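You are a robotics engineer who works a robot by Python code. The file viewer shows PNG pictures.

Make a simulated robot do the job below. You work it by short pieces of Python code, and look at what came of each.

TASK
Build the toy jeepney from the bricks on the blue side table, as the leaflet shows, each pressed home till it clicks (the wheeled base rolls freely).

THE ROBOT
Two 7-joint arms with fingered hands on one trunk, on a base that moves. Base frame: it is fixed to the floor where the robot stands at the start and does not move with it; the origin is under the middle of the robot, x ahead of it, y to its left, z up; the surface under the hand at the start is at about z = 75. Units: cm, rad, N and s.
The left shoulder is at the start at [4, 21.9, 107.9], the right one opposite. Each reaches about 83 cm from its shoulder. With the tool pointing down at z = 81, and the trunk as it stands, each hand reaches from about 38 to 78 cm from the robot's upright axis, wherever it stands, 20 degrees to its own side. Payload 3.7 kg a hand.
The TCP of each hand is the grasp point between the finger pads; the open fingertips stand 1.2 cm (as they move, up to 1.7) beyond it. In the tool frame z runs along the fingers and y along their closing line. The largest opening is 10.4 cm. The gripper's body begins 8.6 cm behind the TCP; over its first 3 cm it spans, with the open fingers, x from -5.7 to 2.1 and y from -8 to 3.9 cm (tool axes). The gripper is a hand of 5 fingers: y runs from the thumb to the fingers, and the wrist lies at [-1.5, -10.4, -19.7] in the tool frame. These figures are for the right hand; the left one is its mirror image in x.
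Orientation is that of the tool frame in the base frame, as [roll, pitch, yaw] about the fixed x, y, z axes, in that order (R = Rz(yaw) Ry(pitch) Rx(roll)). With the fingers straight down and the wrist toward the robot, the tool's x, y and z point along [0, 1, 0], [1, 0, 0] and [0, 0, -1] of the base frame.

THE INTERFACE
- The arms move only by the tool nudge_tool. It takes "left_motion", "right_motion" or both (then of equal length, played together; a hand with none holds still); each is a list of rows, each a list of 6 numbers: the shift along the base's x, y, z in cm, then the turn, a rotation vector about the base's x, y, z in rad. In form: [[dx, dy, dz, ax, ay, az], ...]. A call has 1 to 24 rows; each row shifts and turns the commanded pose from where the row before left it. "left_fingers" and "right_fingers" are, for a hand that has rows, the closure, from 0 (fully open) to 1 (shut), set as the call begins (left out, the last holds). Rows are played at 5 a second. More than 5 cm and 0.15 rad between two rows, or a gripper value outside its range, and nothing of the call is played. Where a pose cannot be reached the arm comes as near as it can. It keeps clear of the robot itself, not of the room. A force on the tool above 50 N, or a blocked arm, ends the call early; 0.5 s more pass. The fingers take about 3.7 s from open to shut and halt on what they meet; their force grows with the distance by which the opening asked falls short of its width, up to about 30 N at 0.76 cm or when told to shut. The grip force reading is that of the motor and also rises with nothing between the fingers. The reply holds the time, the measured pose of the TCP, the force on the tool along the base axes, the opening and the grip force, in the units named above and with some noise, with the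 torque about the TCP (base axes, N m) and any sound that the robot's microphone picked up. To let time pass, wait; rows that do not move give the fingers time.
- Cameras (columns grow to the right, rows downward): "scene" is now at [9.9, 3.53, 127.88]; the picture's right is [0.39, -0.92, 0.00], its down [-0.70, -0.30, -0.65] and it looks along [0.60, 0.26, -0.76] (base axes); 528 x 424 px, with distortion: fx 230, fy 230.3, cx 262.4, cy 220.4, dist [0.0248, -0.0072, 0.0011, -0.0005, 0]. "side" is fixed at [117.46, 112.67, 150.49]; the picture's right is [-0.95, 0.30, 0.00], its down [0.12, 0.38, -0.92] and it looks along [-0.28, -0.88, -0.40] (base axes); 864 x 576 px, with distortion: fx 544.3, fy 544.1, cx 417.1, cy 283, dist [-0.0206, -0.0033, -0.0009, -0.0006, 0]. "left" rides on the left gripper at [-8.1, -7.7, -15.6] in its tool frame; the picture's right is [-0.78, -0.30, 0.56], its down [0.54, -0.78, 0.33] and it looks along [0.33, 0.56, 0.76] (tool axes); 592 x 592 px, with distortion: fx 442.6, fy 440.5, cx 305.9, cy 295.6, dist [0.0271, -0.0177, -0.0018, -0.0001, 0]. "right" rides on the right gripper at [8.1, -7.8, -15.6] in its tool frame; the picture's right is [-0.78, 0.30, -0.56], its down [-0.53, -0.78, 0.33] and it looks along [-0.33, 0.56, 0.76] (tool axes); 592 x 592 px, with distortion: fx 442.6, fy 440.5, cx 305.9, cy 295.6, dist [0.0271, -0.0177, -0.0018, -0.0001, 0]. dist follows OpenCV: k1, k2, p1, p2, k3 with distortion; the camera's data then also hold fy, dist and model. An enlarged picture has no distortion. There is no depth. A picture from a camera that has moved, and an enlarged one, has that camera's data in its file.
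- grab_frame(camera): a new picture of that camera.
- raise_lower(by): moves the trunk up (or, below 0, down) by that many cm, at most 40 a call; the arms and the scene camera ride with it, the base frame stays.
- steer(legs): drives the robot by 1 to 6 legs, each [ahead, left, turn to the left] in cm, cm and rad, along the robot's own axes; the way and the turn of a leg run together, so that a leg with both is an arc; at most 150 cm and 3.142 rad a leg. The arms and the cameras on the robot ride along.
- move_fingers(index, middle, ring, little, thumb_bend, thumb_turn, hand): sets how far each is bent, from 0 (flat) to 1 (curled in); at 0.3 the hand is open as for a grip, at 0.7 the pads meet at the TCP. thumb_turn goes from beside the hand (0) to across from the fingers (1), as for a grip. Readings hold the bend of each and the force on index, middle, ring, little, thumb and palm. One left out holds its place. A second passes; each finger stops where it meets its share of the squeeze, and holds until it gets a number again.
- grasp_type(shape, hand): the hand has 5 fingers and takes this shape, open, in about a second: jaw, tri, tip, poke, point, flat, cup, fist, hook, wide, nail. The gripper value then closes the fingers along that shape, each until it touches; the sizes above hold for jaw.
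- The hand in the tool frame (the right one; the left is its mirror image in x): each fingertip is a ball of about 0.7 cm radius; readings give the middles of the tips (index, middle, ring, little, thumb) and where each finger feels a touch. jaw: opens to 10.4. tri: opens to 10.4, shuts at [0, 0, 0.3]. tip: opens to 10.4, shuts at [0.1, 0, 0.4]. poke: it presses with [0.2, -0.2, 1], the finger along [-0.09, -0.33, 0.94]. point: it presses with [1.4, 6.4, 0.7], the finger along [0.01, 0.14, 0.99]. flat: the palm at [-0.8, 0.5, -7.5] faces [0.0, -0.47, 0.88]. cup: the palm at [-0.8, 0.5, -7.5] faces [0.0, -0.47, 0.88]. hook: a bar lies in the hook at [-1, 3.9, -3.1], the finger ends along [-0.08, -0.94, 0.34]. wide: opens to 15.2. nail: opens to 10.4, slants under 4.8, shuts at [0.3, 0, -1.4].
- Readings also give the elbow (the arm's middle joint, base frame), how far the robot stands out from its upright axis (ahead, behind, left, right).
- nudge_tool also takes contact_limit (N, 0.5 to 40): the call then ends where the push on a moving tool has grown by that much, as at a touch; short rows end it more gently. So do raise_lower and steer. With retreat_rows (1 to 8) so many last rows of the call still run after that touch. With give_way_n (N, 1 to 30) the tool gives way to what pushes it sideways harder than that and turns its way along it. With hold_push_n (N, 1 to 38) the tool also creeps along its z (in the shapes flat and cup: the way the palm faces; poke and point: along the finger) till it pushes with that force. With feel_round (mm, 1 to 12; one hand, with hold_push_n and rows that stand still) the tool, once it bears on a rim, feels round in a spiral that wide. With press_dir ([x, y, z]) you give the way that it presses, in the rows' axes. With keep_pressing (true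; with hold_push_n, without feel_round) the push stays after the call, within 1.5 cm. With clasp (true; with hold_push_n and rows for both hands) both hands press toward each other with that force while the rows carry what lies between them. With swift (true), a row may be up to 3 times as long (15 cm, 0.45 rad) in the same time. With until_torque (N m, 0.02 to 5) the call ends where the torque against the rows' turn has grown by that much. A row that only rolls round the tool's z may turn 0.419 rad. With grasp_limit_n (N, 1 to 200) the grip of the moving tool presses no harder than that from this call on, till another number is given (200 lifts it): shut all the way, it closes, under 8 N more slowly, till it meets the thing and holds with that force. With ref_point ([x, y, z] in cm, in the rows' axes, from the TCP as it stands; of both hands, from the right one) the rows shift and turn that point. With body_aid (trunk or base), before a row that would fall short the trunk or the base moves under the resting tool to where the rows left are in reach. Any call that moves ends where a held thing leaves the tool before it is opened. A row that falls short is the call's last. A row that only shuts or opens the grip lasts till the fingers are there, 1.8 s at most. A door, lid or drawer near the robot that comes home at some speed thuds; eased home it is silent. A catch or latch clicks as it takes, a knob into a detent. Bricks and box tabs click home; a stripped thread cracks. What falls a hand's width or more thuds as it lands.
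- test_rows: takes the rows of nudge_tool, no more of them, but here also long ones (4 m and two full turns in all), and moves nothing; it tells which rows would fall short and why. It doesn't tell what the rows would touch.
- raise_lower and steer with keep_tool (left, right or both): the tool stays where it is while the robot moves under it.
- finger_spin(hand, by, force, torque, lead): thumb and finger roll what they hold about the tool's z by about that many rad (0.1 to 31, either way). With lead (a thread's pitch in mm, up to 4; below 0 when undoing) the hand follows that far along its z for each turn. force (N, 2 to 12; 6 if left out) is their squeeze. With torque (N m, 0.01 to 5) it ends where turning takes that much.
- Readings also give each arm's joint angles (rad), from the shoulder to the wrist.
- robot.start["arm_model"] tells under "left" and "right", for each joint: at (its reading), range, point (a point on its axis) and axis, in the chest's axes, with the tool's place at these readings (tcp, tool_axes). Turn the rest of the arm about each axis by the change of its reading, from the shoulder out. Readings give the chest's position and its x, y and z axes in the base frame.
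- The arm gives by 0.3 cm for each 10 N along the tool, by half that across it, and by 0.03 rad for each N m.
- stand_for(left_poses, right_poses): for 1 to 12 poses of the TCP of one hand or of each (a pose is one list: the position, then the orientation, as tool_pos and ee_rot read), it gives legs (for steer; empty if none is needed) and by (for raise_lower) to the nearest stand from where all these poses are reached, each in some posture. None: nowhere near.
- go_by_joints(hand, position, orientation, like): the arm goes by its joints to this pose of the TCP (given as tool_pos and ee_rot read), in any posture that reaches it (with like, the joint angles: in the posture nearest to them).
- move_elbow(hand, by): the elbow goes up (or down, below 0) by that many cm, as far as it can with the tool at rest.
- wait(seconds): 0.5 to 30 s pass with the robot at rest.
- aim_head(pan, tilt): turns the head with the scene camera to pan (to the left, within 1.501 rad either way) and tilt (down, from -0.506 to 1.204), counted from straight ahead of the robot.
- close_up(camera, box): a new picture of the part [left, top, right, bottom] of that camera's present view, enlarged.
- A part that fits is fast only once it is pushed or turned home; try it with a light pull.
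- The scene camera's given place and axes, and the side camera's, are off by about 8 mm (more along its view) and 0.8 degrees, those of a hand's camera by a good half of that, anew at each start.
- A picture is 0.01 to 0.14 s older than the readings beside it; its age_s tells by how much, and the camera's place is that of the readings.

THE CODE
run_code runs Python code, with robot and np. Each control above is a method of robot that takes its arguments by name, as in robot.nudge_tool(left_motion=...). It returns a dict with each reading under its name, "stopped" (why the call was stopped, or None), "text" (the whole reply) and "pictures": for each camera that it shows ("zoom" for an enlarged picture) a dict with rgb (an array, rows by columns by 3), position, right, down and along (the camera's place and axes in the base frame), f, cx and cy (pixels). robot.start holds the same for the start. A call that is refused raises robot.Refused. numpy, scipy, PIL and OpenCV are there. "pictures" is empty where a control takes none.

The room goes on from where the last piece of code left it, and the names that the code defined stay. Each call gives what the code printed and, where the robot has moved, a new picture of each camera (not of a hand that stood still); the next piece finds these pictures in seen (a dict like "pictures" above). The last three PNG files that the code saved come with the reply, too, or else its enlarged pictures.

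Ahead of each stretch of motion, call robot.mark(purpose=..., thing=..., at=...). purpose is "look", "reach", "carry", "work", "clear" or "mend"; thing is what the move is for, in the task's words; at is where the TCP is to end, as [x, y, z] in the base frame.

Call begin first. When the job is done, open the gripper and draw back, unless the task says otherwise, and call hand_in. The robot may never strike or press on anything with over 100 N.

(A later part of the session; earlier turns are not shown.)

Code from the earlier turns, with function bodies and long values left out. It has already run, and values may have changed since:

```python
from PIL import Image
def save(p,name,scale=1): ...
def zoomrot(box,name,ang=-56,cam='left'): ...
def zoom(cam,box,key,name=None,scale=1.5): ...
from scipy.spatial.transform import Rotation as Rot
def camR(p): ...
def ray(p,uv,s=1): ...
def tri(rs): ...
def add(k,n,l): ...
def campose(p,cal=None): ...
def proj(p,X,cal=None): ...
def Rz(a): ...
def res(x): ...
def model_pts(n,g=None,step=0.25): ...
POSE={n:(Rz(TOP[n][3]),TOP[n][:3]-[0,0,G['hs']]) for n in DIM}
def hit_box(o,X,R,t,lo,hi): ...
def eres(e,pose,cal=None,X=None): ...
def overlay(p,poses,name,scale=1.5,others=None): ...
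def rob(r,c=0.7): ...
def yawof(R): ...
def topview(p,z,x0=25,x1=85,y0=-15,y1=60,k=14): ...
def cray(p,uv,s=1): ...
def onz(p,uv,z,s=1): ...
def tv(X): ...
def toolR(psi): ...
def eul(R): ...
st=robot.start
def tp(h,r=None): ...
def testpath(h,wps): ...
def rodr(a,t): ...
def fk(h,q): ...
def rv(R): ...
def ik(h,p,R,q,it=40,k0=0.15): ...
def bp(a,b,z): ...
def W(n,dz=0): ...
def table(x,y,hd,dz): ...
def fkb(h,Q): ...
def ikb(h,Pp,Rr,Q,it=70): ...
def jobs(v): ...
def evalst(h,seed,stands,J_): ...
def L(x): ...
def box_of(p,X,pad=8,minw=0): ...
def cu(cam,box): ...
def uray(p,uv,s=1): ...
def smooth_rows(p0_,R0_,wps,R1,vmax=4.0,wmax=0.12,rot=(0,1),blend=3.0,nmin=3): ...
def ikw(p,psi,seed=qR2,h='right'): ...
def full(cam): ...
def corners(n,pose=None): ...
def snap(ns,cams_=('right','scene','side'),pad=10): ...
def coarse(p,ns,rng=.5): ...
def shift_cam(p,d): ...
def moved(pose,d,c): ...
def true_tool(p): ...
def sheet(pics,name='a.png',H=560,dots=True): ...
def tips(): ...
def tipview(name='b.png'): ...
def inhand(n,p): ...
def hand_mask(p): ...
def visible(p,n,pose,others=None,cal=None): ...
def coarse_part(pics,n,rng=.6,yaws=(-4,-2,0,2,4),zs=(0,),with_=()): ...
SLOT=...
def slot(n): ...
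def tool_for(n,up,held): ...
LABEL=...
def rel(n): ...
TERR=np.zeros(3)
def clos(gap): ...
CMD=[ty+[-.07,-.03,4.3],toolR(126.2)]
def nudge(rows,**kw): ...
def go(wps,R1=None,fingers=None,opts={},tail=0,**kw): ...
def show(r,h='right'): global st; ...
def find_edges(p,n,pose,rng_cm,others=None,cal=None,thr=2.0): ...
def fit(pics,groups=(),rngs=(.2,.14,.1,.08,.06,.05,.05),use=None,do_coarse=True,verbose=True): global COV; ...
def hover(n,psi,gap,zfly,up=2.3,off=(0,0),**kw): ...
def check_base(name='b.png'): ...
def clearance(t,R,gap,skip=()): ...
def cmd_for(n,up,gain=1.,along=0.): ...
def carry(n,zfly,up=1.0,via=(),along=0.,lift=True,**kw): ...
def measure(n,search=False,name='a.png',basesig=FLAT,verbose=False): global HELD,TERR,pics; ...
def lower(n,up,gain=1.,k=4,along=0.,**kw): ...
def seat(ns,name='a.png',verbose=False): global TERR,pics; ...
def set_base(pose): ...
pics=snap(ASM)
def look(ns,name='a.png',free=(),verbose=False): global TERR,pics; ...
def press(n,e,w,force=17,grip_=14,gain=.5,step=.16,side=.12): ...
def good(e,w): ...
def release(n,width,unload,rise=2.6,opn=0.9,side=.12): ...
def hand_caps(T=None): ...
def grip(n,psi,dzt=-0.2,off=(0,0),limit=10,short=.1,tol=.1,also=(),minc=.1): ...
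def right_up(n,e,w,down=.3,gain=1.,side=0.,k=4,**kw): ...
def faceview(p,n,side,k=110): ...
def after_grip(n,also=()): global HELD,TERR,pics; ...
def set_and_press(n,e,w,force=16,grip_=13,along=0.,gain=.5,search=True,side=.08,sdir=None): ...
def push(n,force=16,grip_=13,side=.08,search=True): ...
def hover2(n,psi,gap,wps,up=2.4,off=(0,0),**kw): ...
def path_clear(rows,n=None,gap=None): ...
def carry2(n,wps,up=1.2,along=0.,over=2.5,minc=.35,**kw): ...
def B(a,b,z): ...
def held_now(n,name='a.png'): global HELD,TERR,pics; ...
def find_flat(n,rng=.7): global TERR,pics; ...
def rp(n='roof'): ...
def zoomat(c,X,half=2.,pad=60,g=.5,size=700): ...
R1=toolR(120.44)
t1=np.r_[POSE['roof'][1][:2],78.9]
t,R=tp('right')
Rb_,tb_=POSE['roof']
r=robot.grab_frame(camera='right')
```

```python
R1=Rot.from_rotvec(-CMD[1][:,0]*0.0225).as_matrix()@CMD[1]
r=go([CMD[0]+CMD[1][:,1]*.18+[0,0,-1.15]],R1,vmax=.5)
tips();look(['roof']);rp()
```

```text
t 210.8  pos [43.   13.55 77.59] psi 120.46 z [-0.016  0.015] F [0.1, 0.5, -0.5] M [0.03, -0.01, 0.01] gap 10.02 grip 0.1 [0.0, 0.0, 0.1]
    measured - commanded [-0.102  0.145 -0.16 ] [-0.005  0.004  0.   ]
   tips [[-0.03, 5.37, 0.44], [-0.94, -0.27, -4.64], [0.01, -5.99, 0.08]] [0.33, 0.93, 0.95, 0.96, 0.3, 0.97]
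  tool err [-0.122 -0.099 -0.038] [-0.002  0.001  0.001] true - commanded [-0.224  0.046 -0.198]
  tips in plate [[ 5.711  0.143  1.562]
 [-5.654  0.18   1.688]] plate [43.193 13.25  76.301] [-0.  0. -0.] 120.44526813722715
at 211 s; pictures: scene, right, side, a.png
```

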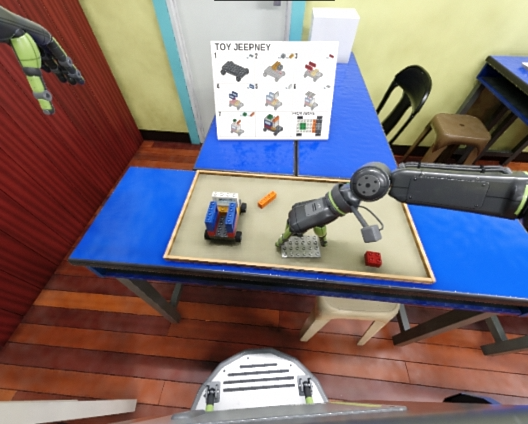

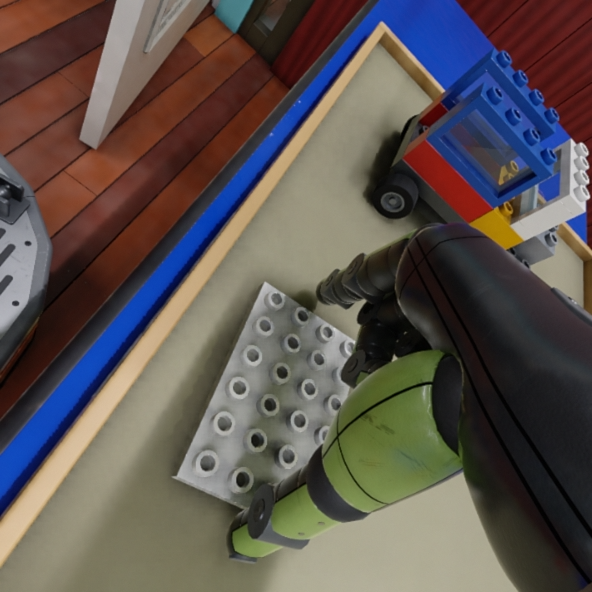

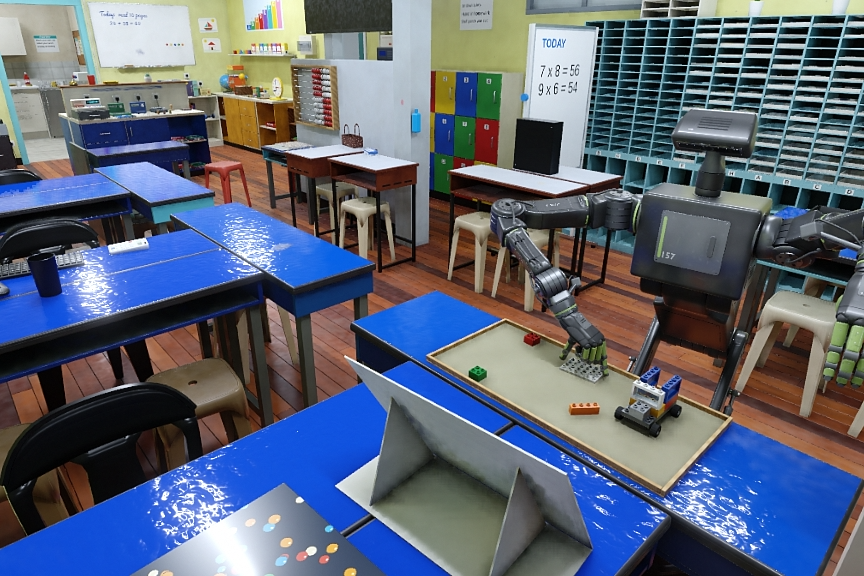

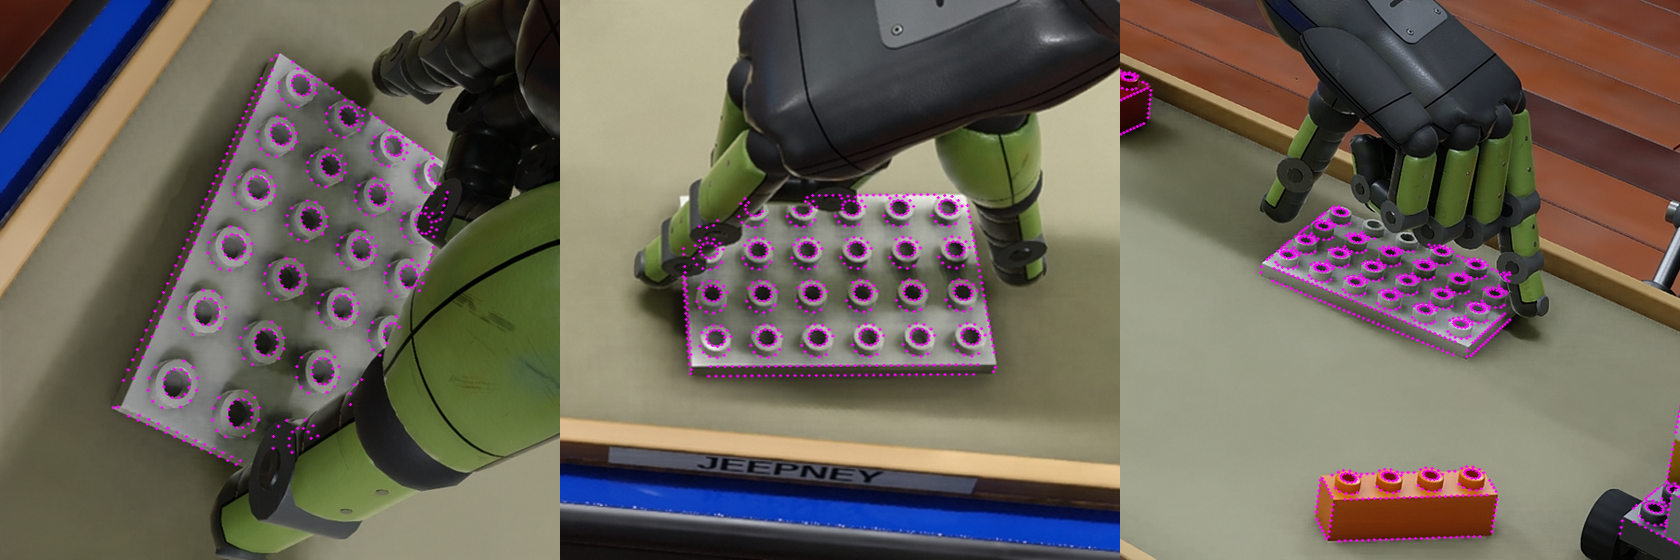

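```python
c=POSE['roof'][0]@[-.07,-.16,0]
r=nudge([np.r_[c[:2]*.6,-.15,0,0,0],np.r_[c[:2]*.4,-.25,0,0,0],[0,0,-.22,0,0,0]])
look(['roof']);rp()
r=nudge([[0,0,-.1,0,0,0]]+[[0]*6]*4,hold_push_n=3)
tips();find_flat('roof',.3);rp();tipview()
```

```text
t 211.6  pos [43.08 13.53 77.07] psi 120.46 z [-0.016  0.015] F [-1.2, -0.2, -0.5] M [-0.01, -0.01, 0.03] gap 10.02 grip 0.0 [0.1, 0.1, 0.0]
    measured - commanded [-0.196  0.104 -0.06 ] [-0.005  0.004  0.   ]
  tool err [-0.085 -0.014 -0.176] [-0.001  0.002  0.001] true - commanded [-0.281  0.09  -0.236]
  tips in plate [[ 5.708  0.009  0.904]
 [-5.657  0.046  1.03 ]] plate [43.193 13.25  76.301] [-0.  0. -0.] 120.44526813722715
t 213.1  pos [43.13 13.49 76.61] psi 120.23 z [-0.013  0.012] F [0.23, -0.01, 1.98] M [-0.15, -0.1, -0.04] gap 9.77 grip 0.0 [0.1, 0.1, 3.0]
    right_touch : [None, None, None, None, [-0.04, -6.09, 0.62]]
   tips [[-0.04, 6.07, 0.11], [-0.94, -0.27, -4.64], [0.02, -6.09, 0.1]] [0.29, 0.93, 0.95, 0.96, 0.33, 0.97]
  coarse roof (0, array([0., 0., 0.]))
  roof [43.195 13.245 76.301] 120.49939611044249 tool err [-0.185  0.054 -0.034]
  tips in plate [[ 6.455 -0.004  0.905]
 [-5.703  0.114  0.714]] plate [43.195 13.245 76.301] [-0.  0. -0.] 120.49939611044249
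at 213 s; pictures: scene, right, side, a.png, b.png
```

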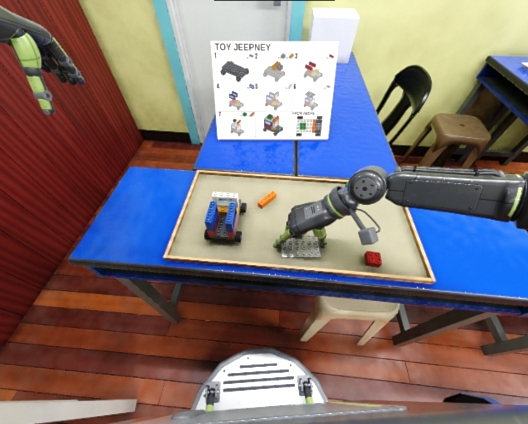

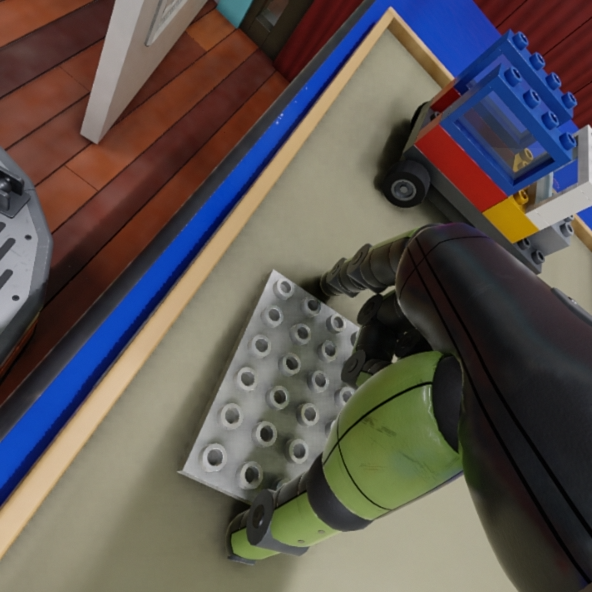

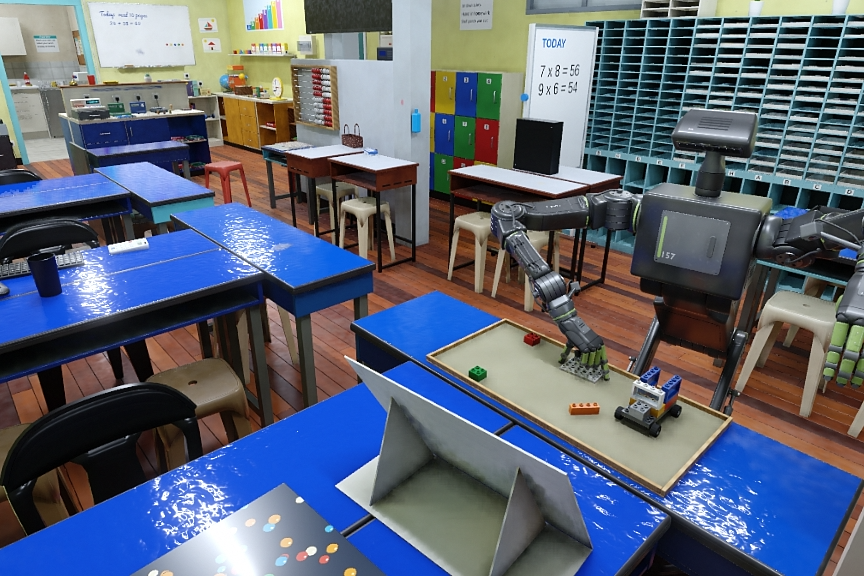

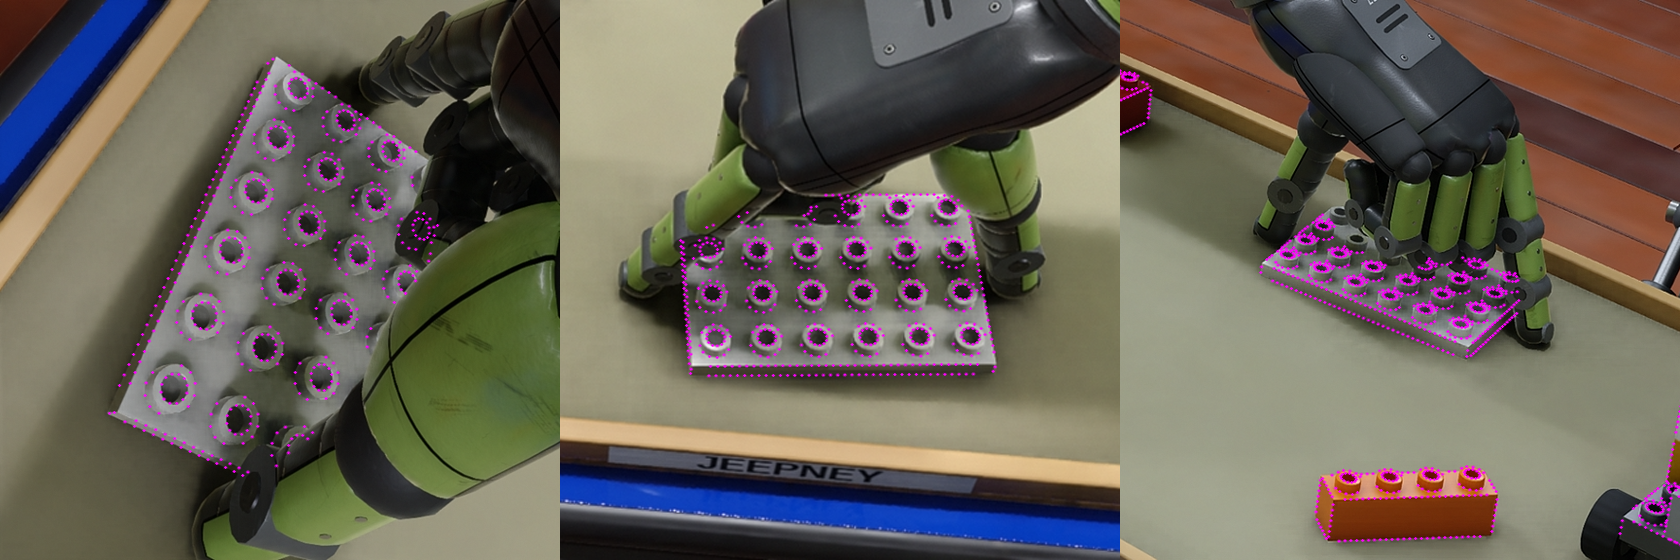

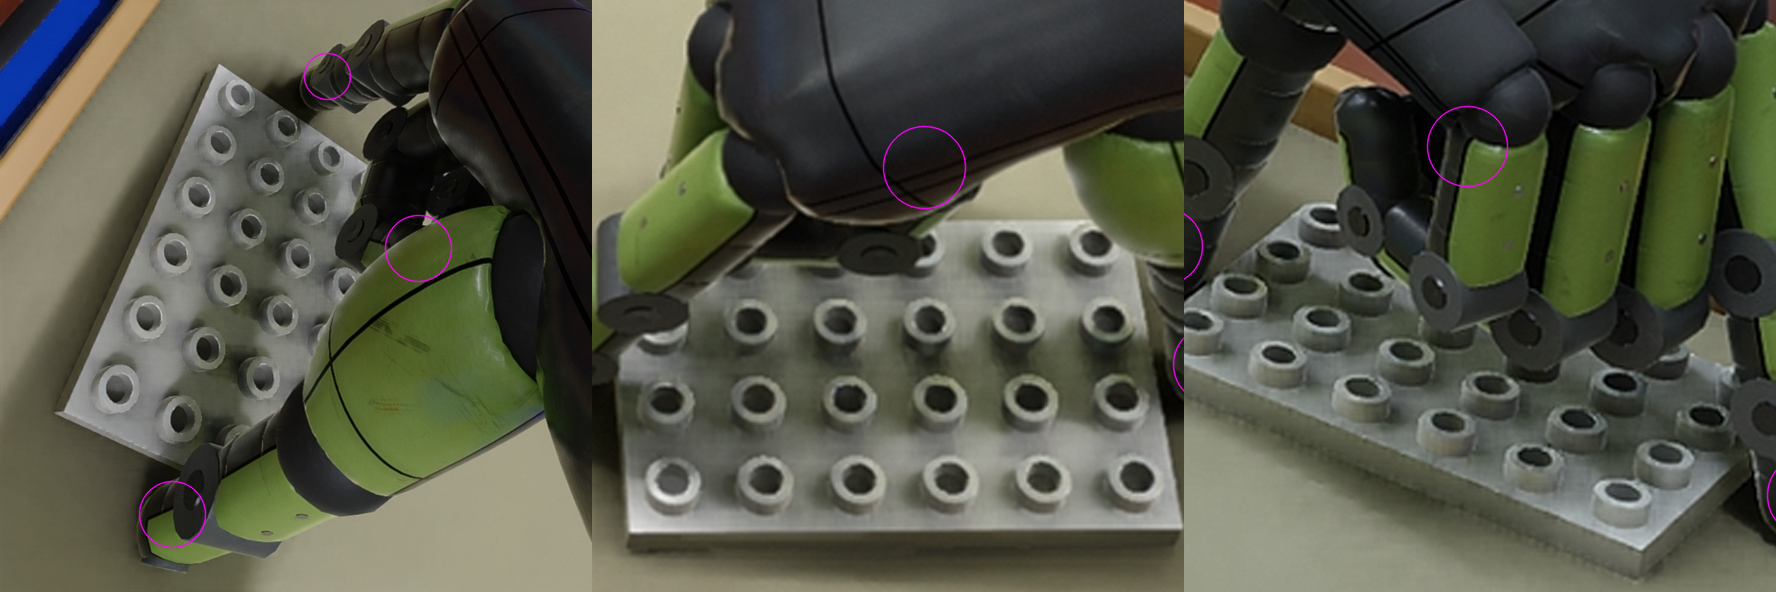

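```python
r=nudge([[0]*6]*5,hold_push_n=3,right_fingers=1.0,grasp_limit_n=5)
tips();find_flat('roof',.6);rp();tipview()
```

```text
t 215.4  pos [43.15 13.54 76.66] psi 120.23 z [-0.013  0.012] F [0.59, -0.93, 3.01] M [-0.15, -0.08, 0.0] gap 8.69 grip 5.2 [5.7, 0.1, 7.6]
    right_touch : [[-0.03, 4.65, 0.38], None, None, None, [-0.05, -5.19, 0.43]]
   tips [[0.0, 5.01, 0.36], [-0.9, -0.24, -5.63], [0.0, -5.67, 0.15]] [0.36, 0.99, 1.0, 1.0, 0.36, 0.98]
  coarse roof (0, array([-0.  , -0.06,  0.  ]))
  roof [43.187 13.17  76.301] 120.64454972773659 tool err [-0.143 -0.032 -0.02 ]
  tips in plate [[ 5.397 -0.052  0.702]
 [-5.284  0.025  0.735]] plate [43.187 13.17  76.301] [-0.  0.  0.] 120.64454972773659
at 215 s; pictures: scene, right, side, a.png, b.png
```

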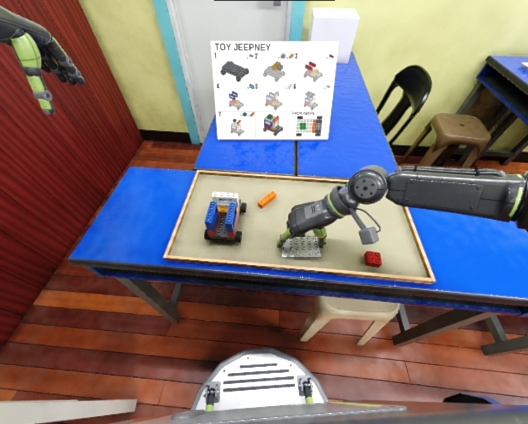

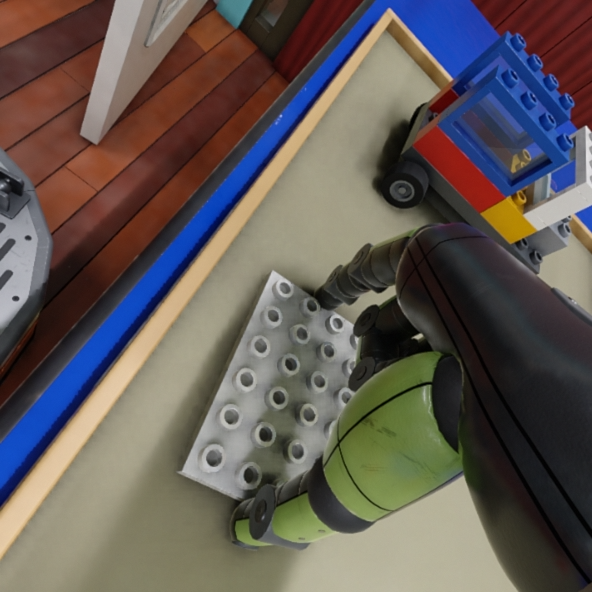

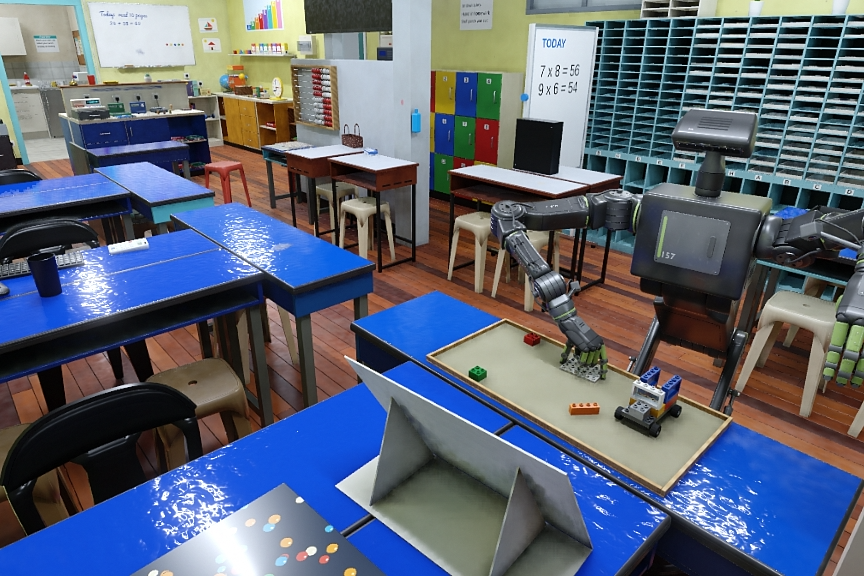

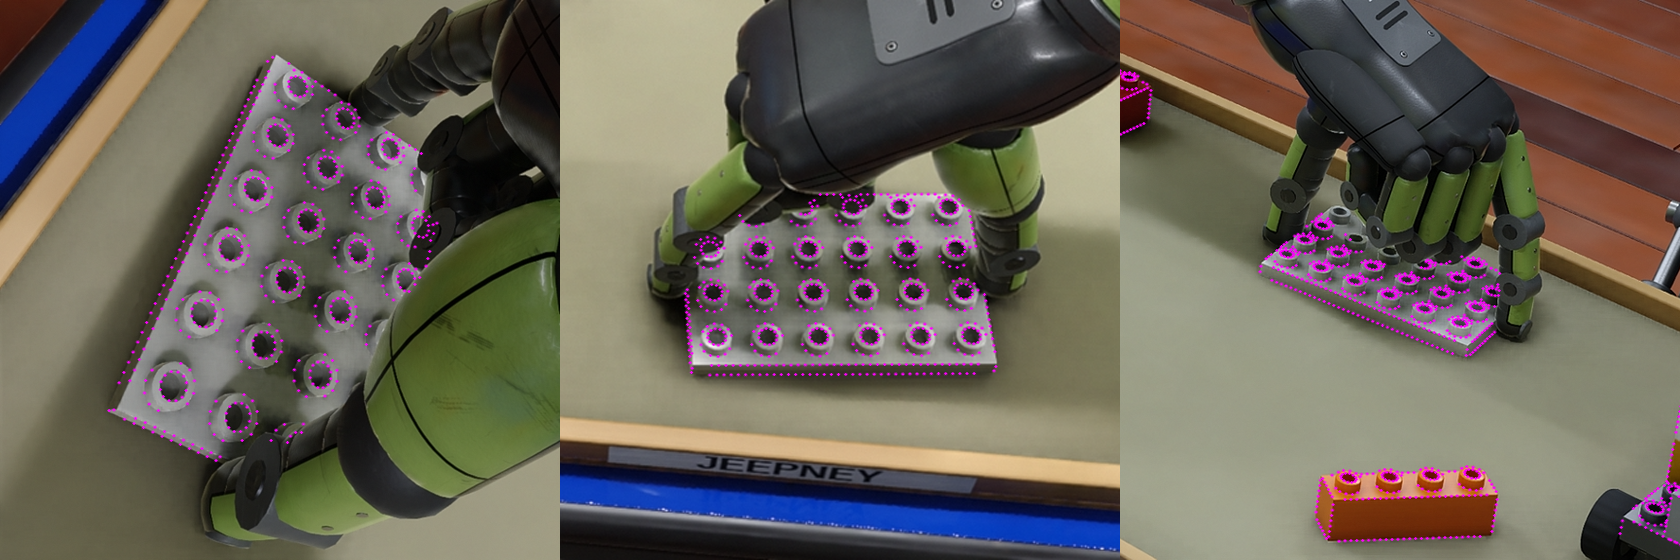

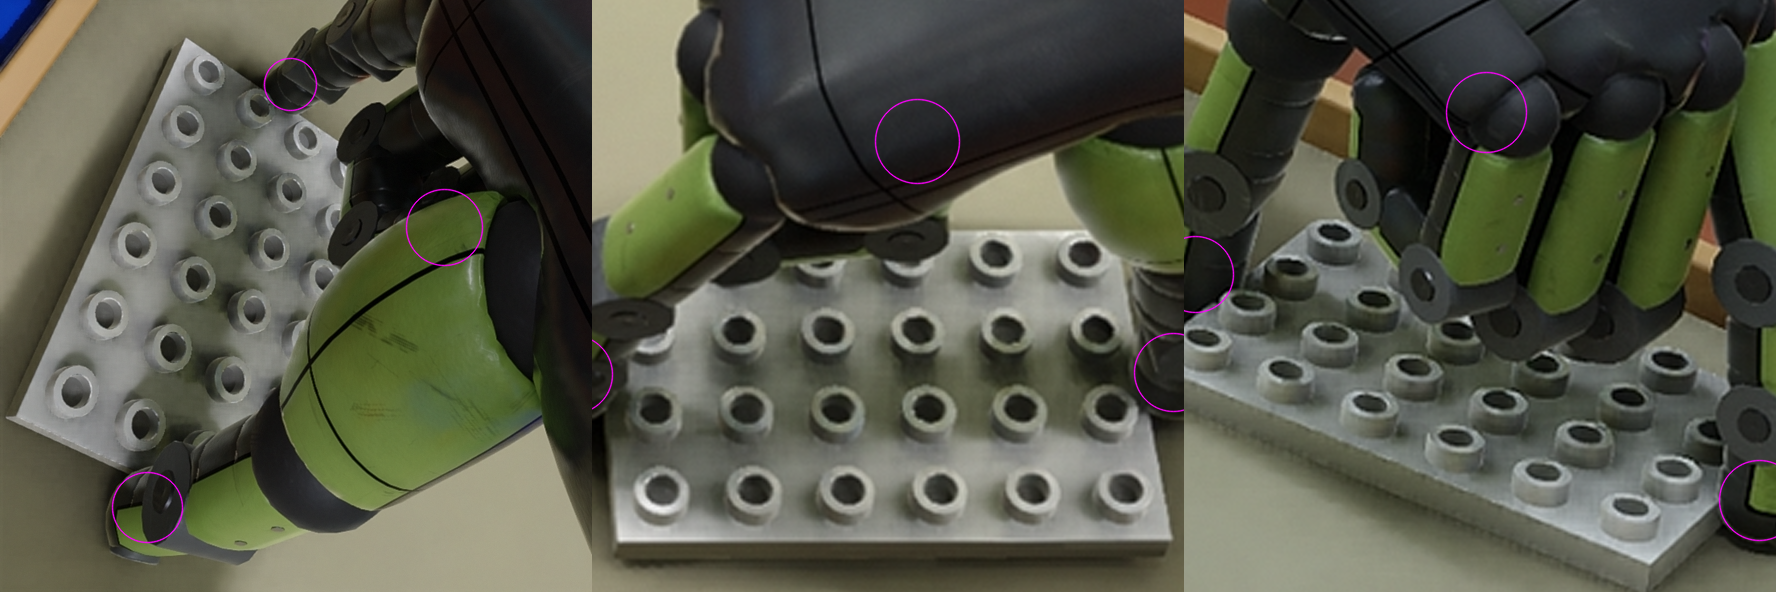

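```python
HELD=inhand('roof',pics[0]);print(HELD)
print(SLOT['roof'],yawof(slot('roof')[0]),slot('roof')[1])
SLOT['roof']=(-1.6,0,6.4,0);tt,Rt=tool_for('roof',0,HELD);print(tt,yawof(Rt)-90)
robot.mark(purpose='carry',thing=LABEL['roof'],at=L(tt))
r=nudge([[0,0,a,0,0,0] for a in(.15,.3,.4,.4,.25)])
tips();held_now('roof');rp();print(HELD)
```

```text
in tool: top middle [ 0.014 -0.387  0.334] up [ 0.007  0.013 -1.   ] x [0.002 1.    0.013] | tool err [-0.143 -0.032 -0.02 ]
(array([[ 0.002,  1.   ,  0.007],
       [ 1.   , -0.002,  0.013],
       [ 0.013,  0.007, -1.   ]]), array([ 0.014, -0.387,  0.334]))
(-1.6, 0, 6.4, 180) -155.01606465454253 [38.497 33.025 85.267]
[38.851 33.171 85.606] 24.853661793855437
t 216.7  pos [43.23 13.52 78.15] psi 120.23 z [-0.014  0.014] F [-1.2, 1.1, 1.2] M [-0.01, -0.01, 0.03] gap 8.41 grip 4.5 [1.7, 0.0, 1.1]
    right_touch : [[-0.02, 3.78, 0.63], None, None, None, [0.07, -4.95, 1.23]]
    measured - commanded [ 0.08 -0.02 -0.01] [ 0.002  0.001 -0.   ]
   tips [[-0.04, 4.47, 0.5], [-0.91, -0.16, -5.71], [0.07, -4.57, 0.38]] [0.41, 1.0, 1.0, 1.0, 0.37, 0.99]
  coarse roof (-4, array([-0.4, -0.4,  0.2]))
  in tool: top middle [ 0.433 -0.009  0.099] up [-0.021 -0.002 -1.   ] x [-0.05   0.999 -0.001] | tool err [ 0.143 -0.411  0.139]
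  tips in plate [[ 4.498 -0.241  0.25 ]
 [-4.536 -0.613  0.366]] plate [43.001 12.886 78.193] [0.002 0.032 0.   ] 117.15141789810959
(array([[-0.05 ,  0.999, -0.021],
       [ 0.999,  0.05 , -0.002],
       [-0.001, -0.021, -1.   ]]), array([ 0.433, -0.009,  0.099]))
at 217 s; pictures: scene, right, side, a.png
```

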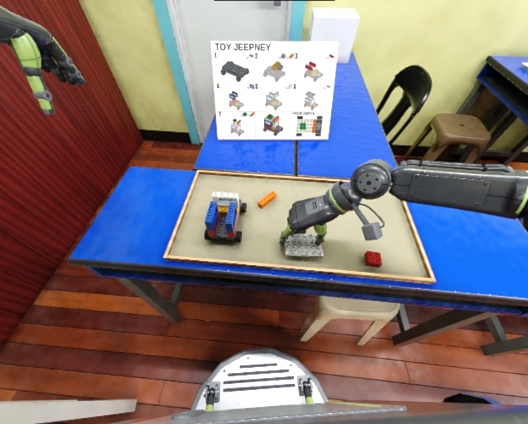

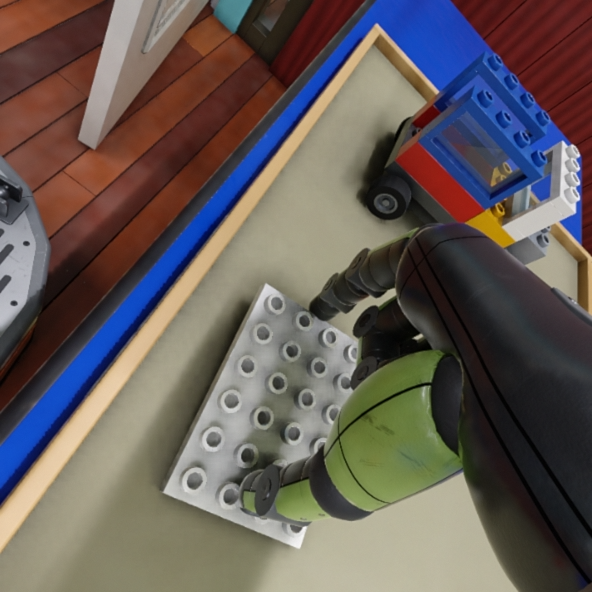

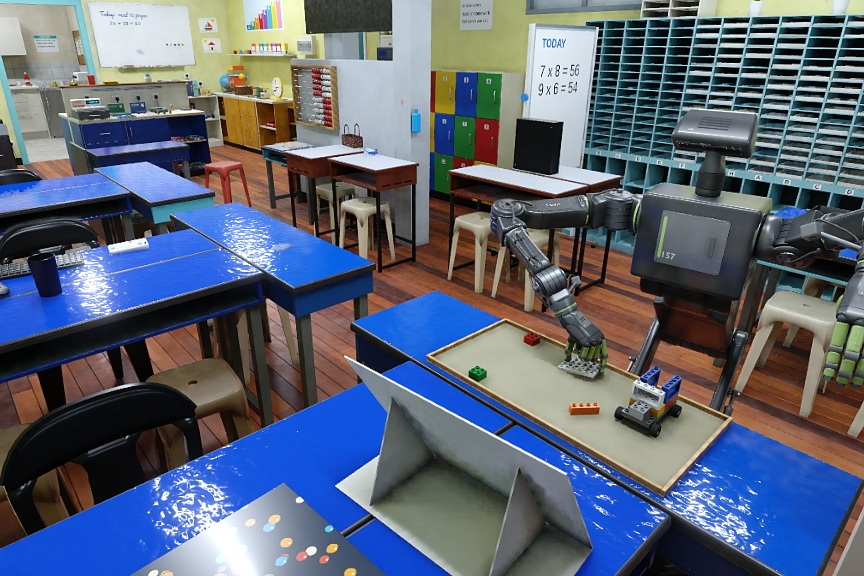

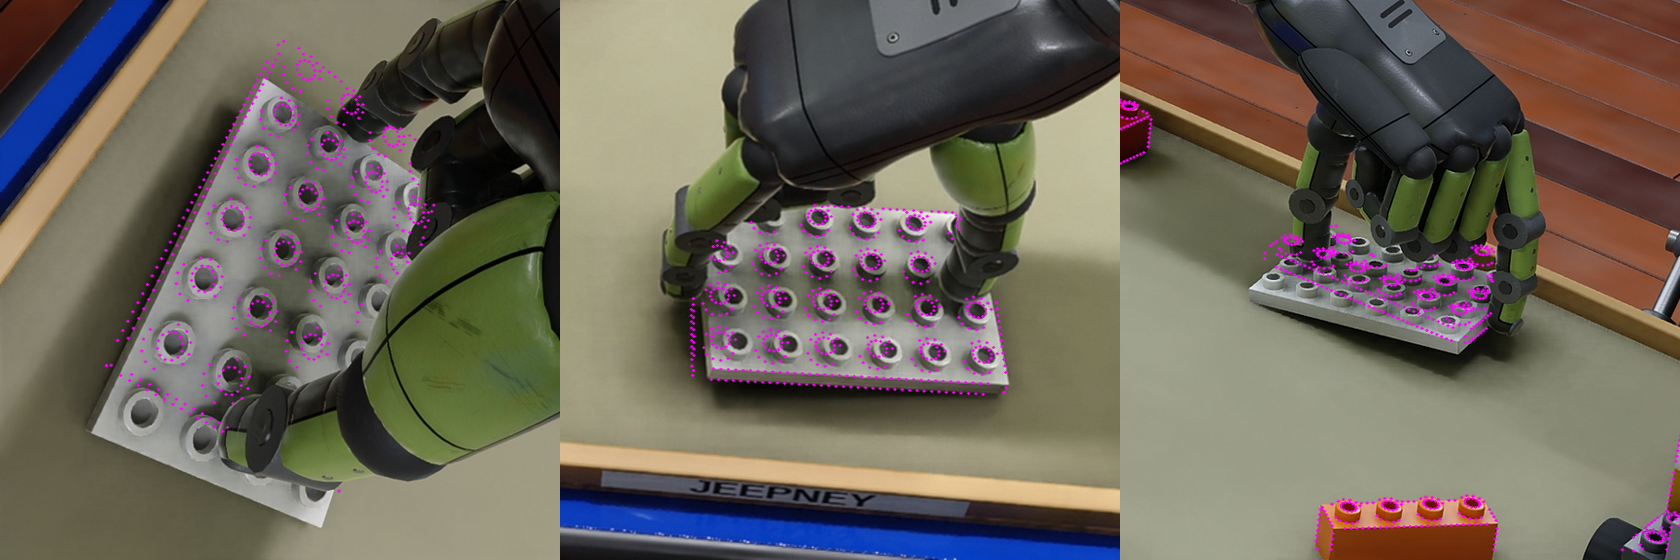

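```python
robot.mark(purpose='mend',thing=LABEL['roof'],at=[43.6,12.7,76.7])
r=nudge([[0,0,.05,0,0,0]]*3,right_fingers=0.0)
tips()
Rr=Rz(np.radians(118.5));POSE['roof']=(Rr,np.array([43.19,13.17,76.3])-Rr[:,0]*.9)
find_flat('roof',.7);rp()
```

```text
t 219.5  pos [43.17 13.5  78.27] psi 120.23 z [-0.015  0.013] F [0.2, -0.6, 0.0] M [-0.01, -0.01, -0.01] gap 9.11 grip 0.0 [0.0, 0.0, 0.0]
    measured - commanded [ 0.02 -0.04 -0.04] [ 0.001  0.003 -0.   ]
   tips [[-0.03, 5.77, 0.25], [-0.85, -0.23, -4.68], [-0.01, -5.95, 0.11]] [0.31, 0.93, 0.95, 0.96, 0.35, 0.97]
  coarse roof (2, array([-0.1 ,  0.32,  0.  ]))
  roof [43.546 12.729 76.3  ] 121.20921586388732 tool err [-0.038 -0.005 -0.103]
  tips in plate [[ 6.642 -0.17   2.363]
 [-5.077  0.052  2.285]] plate [43.546 12.729 76.3  ] [-0.  0. -0.] 121.20921586388732
at 223 s; pictures: scene, right, side, a.png
```

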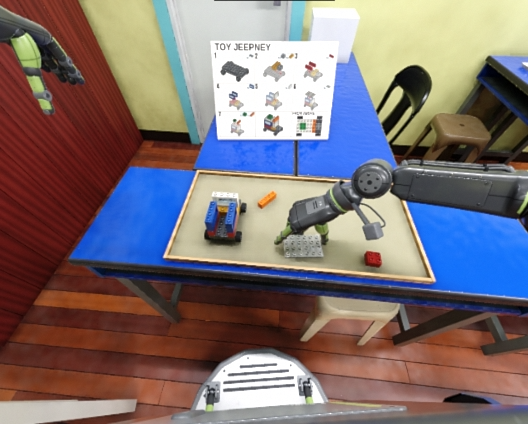

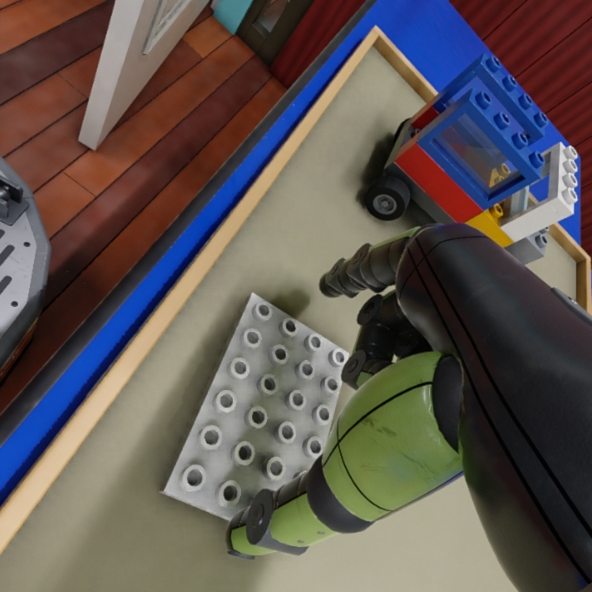

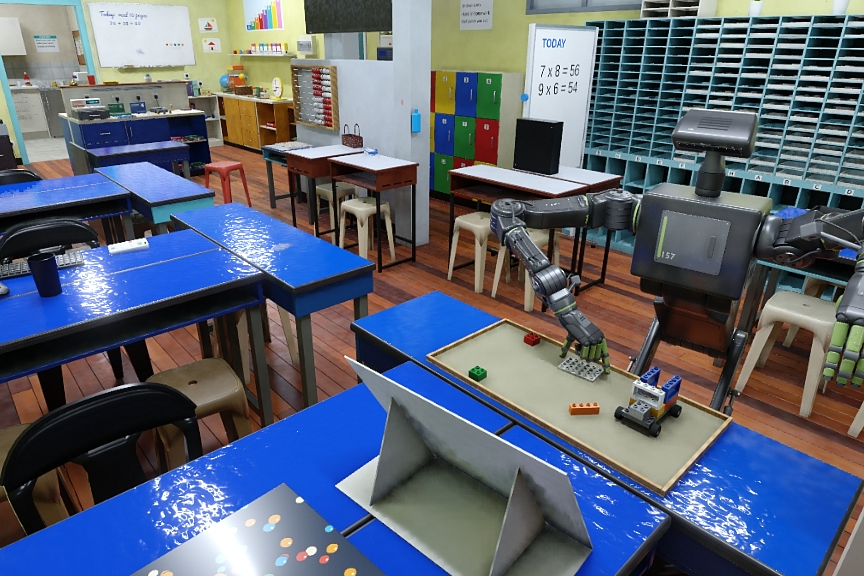

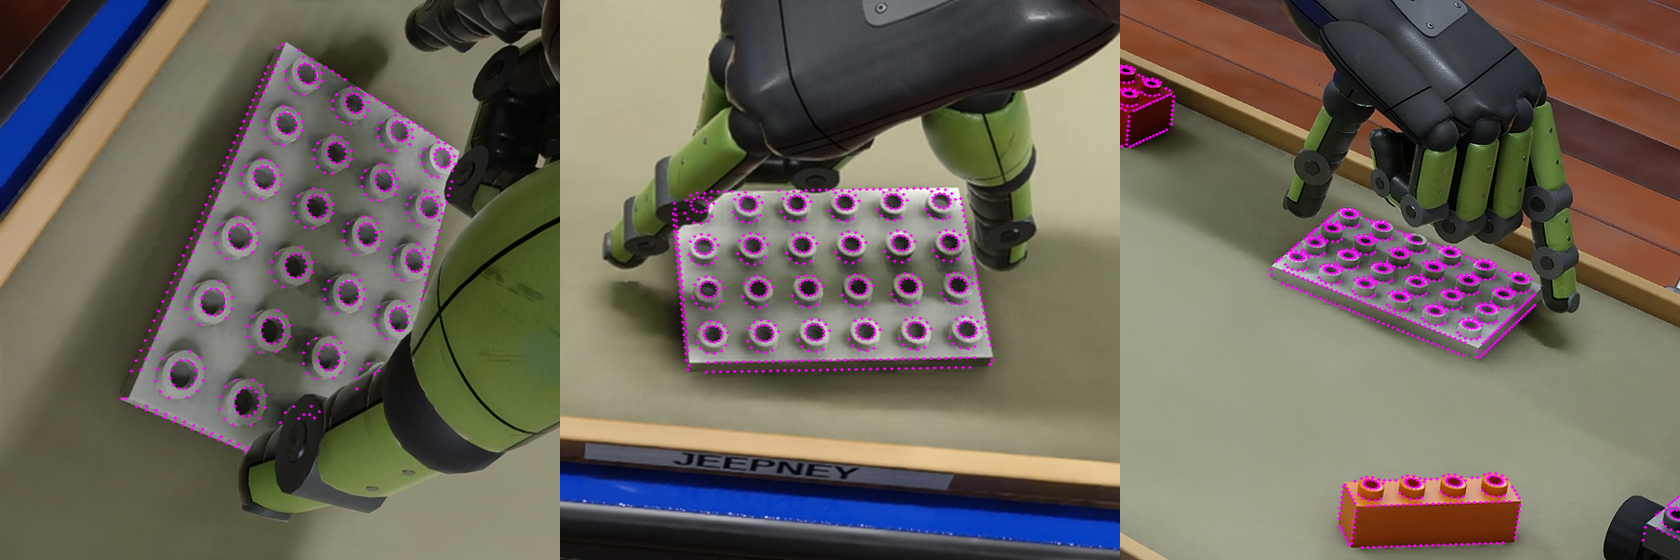

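```python
def tipzoom(name='b.png',half=2.6):
    t,R=tp('right');T=np.array(st['right_fingertips'])[[4,0]]@R.T+t+TERR;rows=[]
    for X in T:
        Y=X+[0,0,.8];rows.append(np.concatenate([zoomat('side',Y,half,30,size=560),zoomat('scene',Y,half,24,size=560),zoomat('right',Y,half,70,size=560)],1))
    Image.fromarray(np.concatenate(rows,0)).save(name)
tipzoom()
```

```text
at 231 s; pictures: b.png
```

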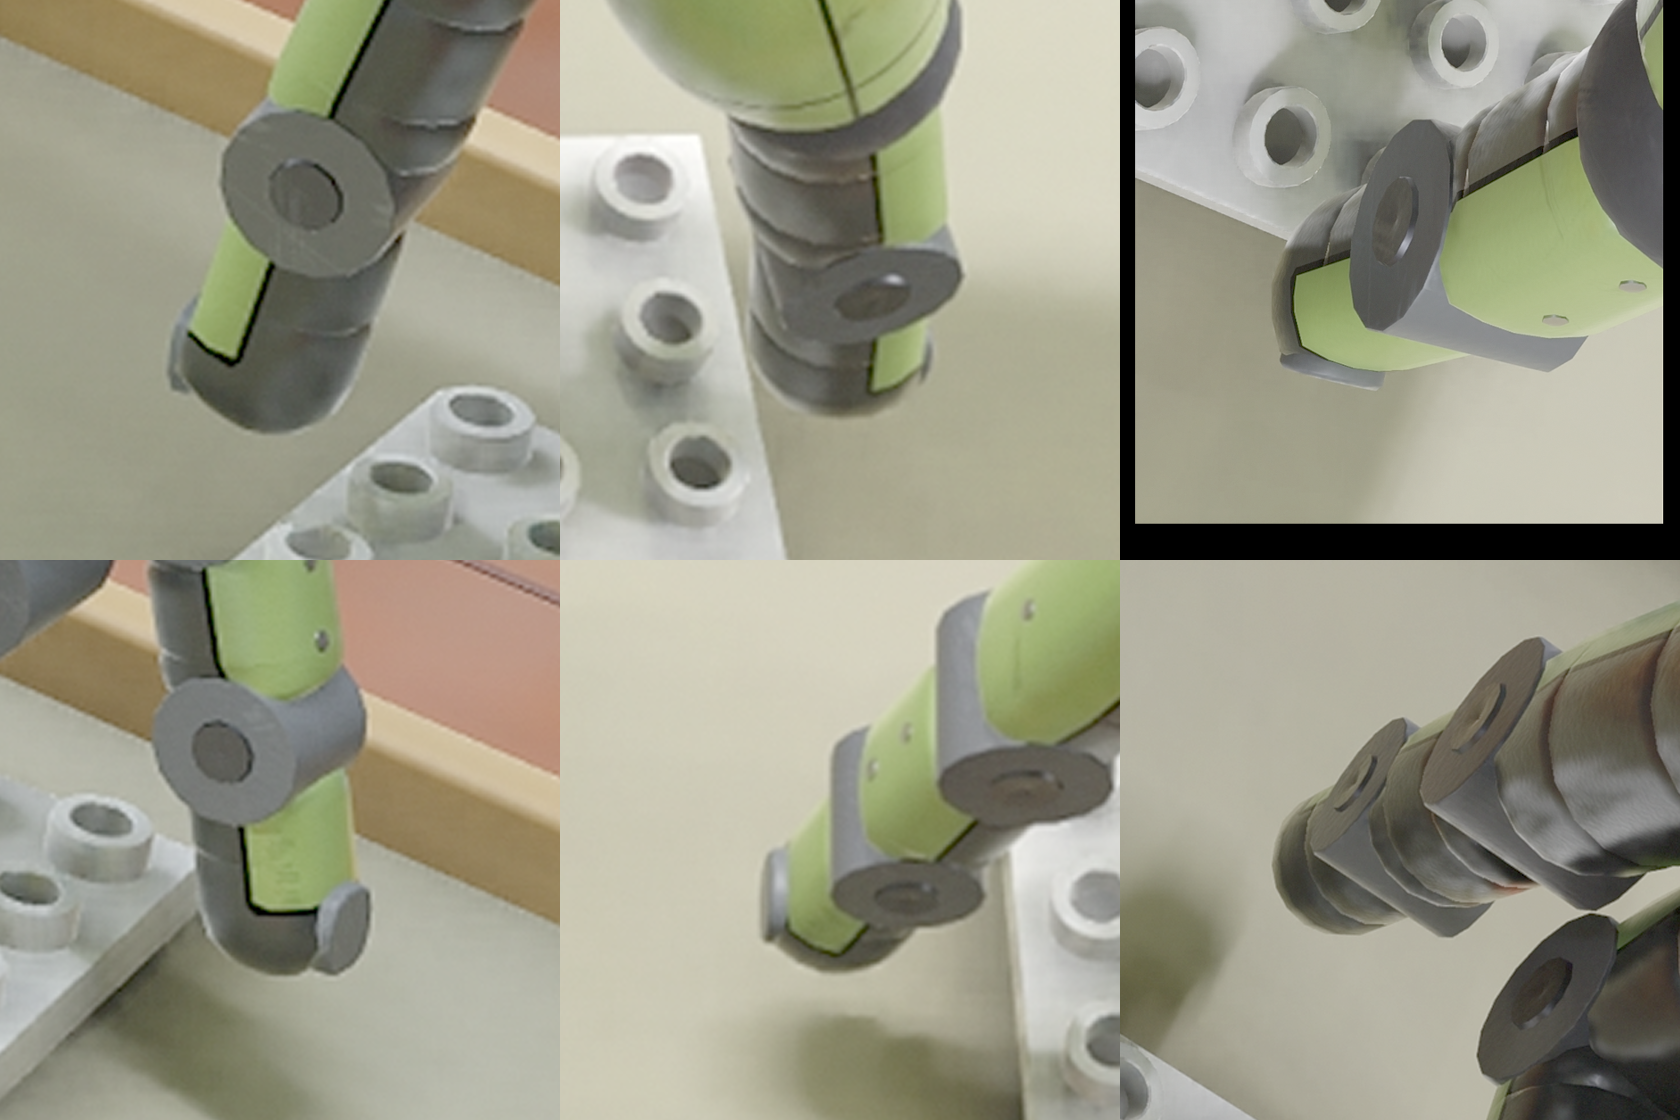

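```python
Rr=POSE['roof'][0];c=Rr@[-.80,.06,0]
R1=Rz(np.radians(1.0))@CMD[1]
r=go([CMD[0]+c+[0,0,-.45],CMD[0]+c+[0,0,-1.2]],R1,vmax=.4)
tips();find_flat('roof',.3);rp();check_base()
```

```text
t 235.9  pos [43.53 12.76 77.  ] psi 121.26 z [-0.011  0.013] F [0.0, 0.1, -0.4] M [0.01, 0.03, 0.0] gap 9.11 grip 0.0 [0.1, 0.0, 0.0]
    measured - commanded [ 0.017 -0.065 -0.11 ] [ 0.001 -0.002  0.001]
   tips [[-0.03, 5.77, 0.25], [-0.85, -0.23, -4.68], [-0.01, -5.95, 0.11]] [0.31, 0.93, 0.95, 0.96, 0.35, 0.97]
  coarse roof (0, array([0., 0., 0.]))
  roof [43.554 12.736 76.301] 121.22850724059809 tool err [-0.022  0.046 -0.096]
  tips in plate [[ 5.858 -0.023  1.089]
 [-5.863 -0.009  1.034]] plate [43.554 12.736 76.301] [-0.  0. -0.] 121.22850724059809
  coarse base (0, array([0.02, 0.02, 0.  ]))
  base [39.941 33.704 78.866] 24.97306279405912
at 243 s; pictures: scene, right, side, a.png, b.png
```

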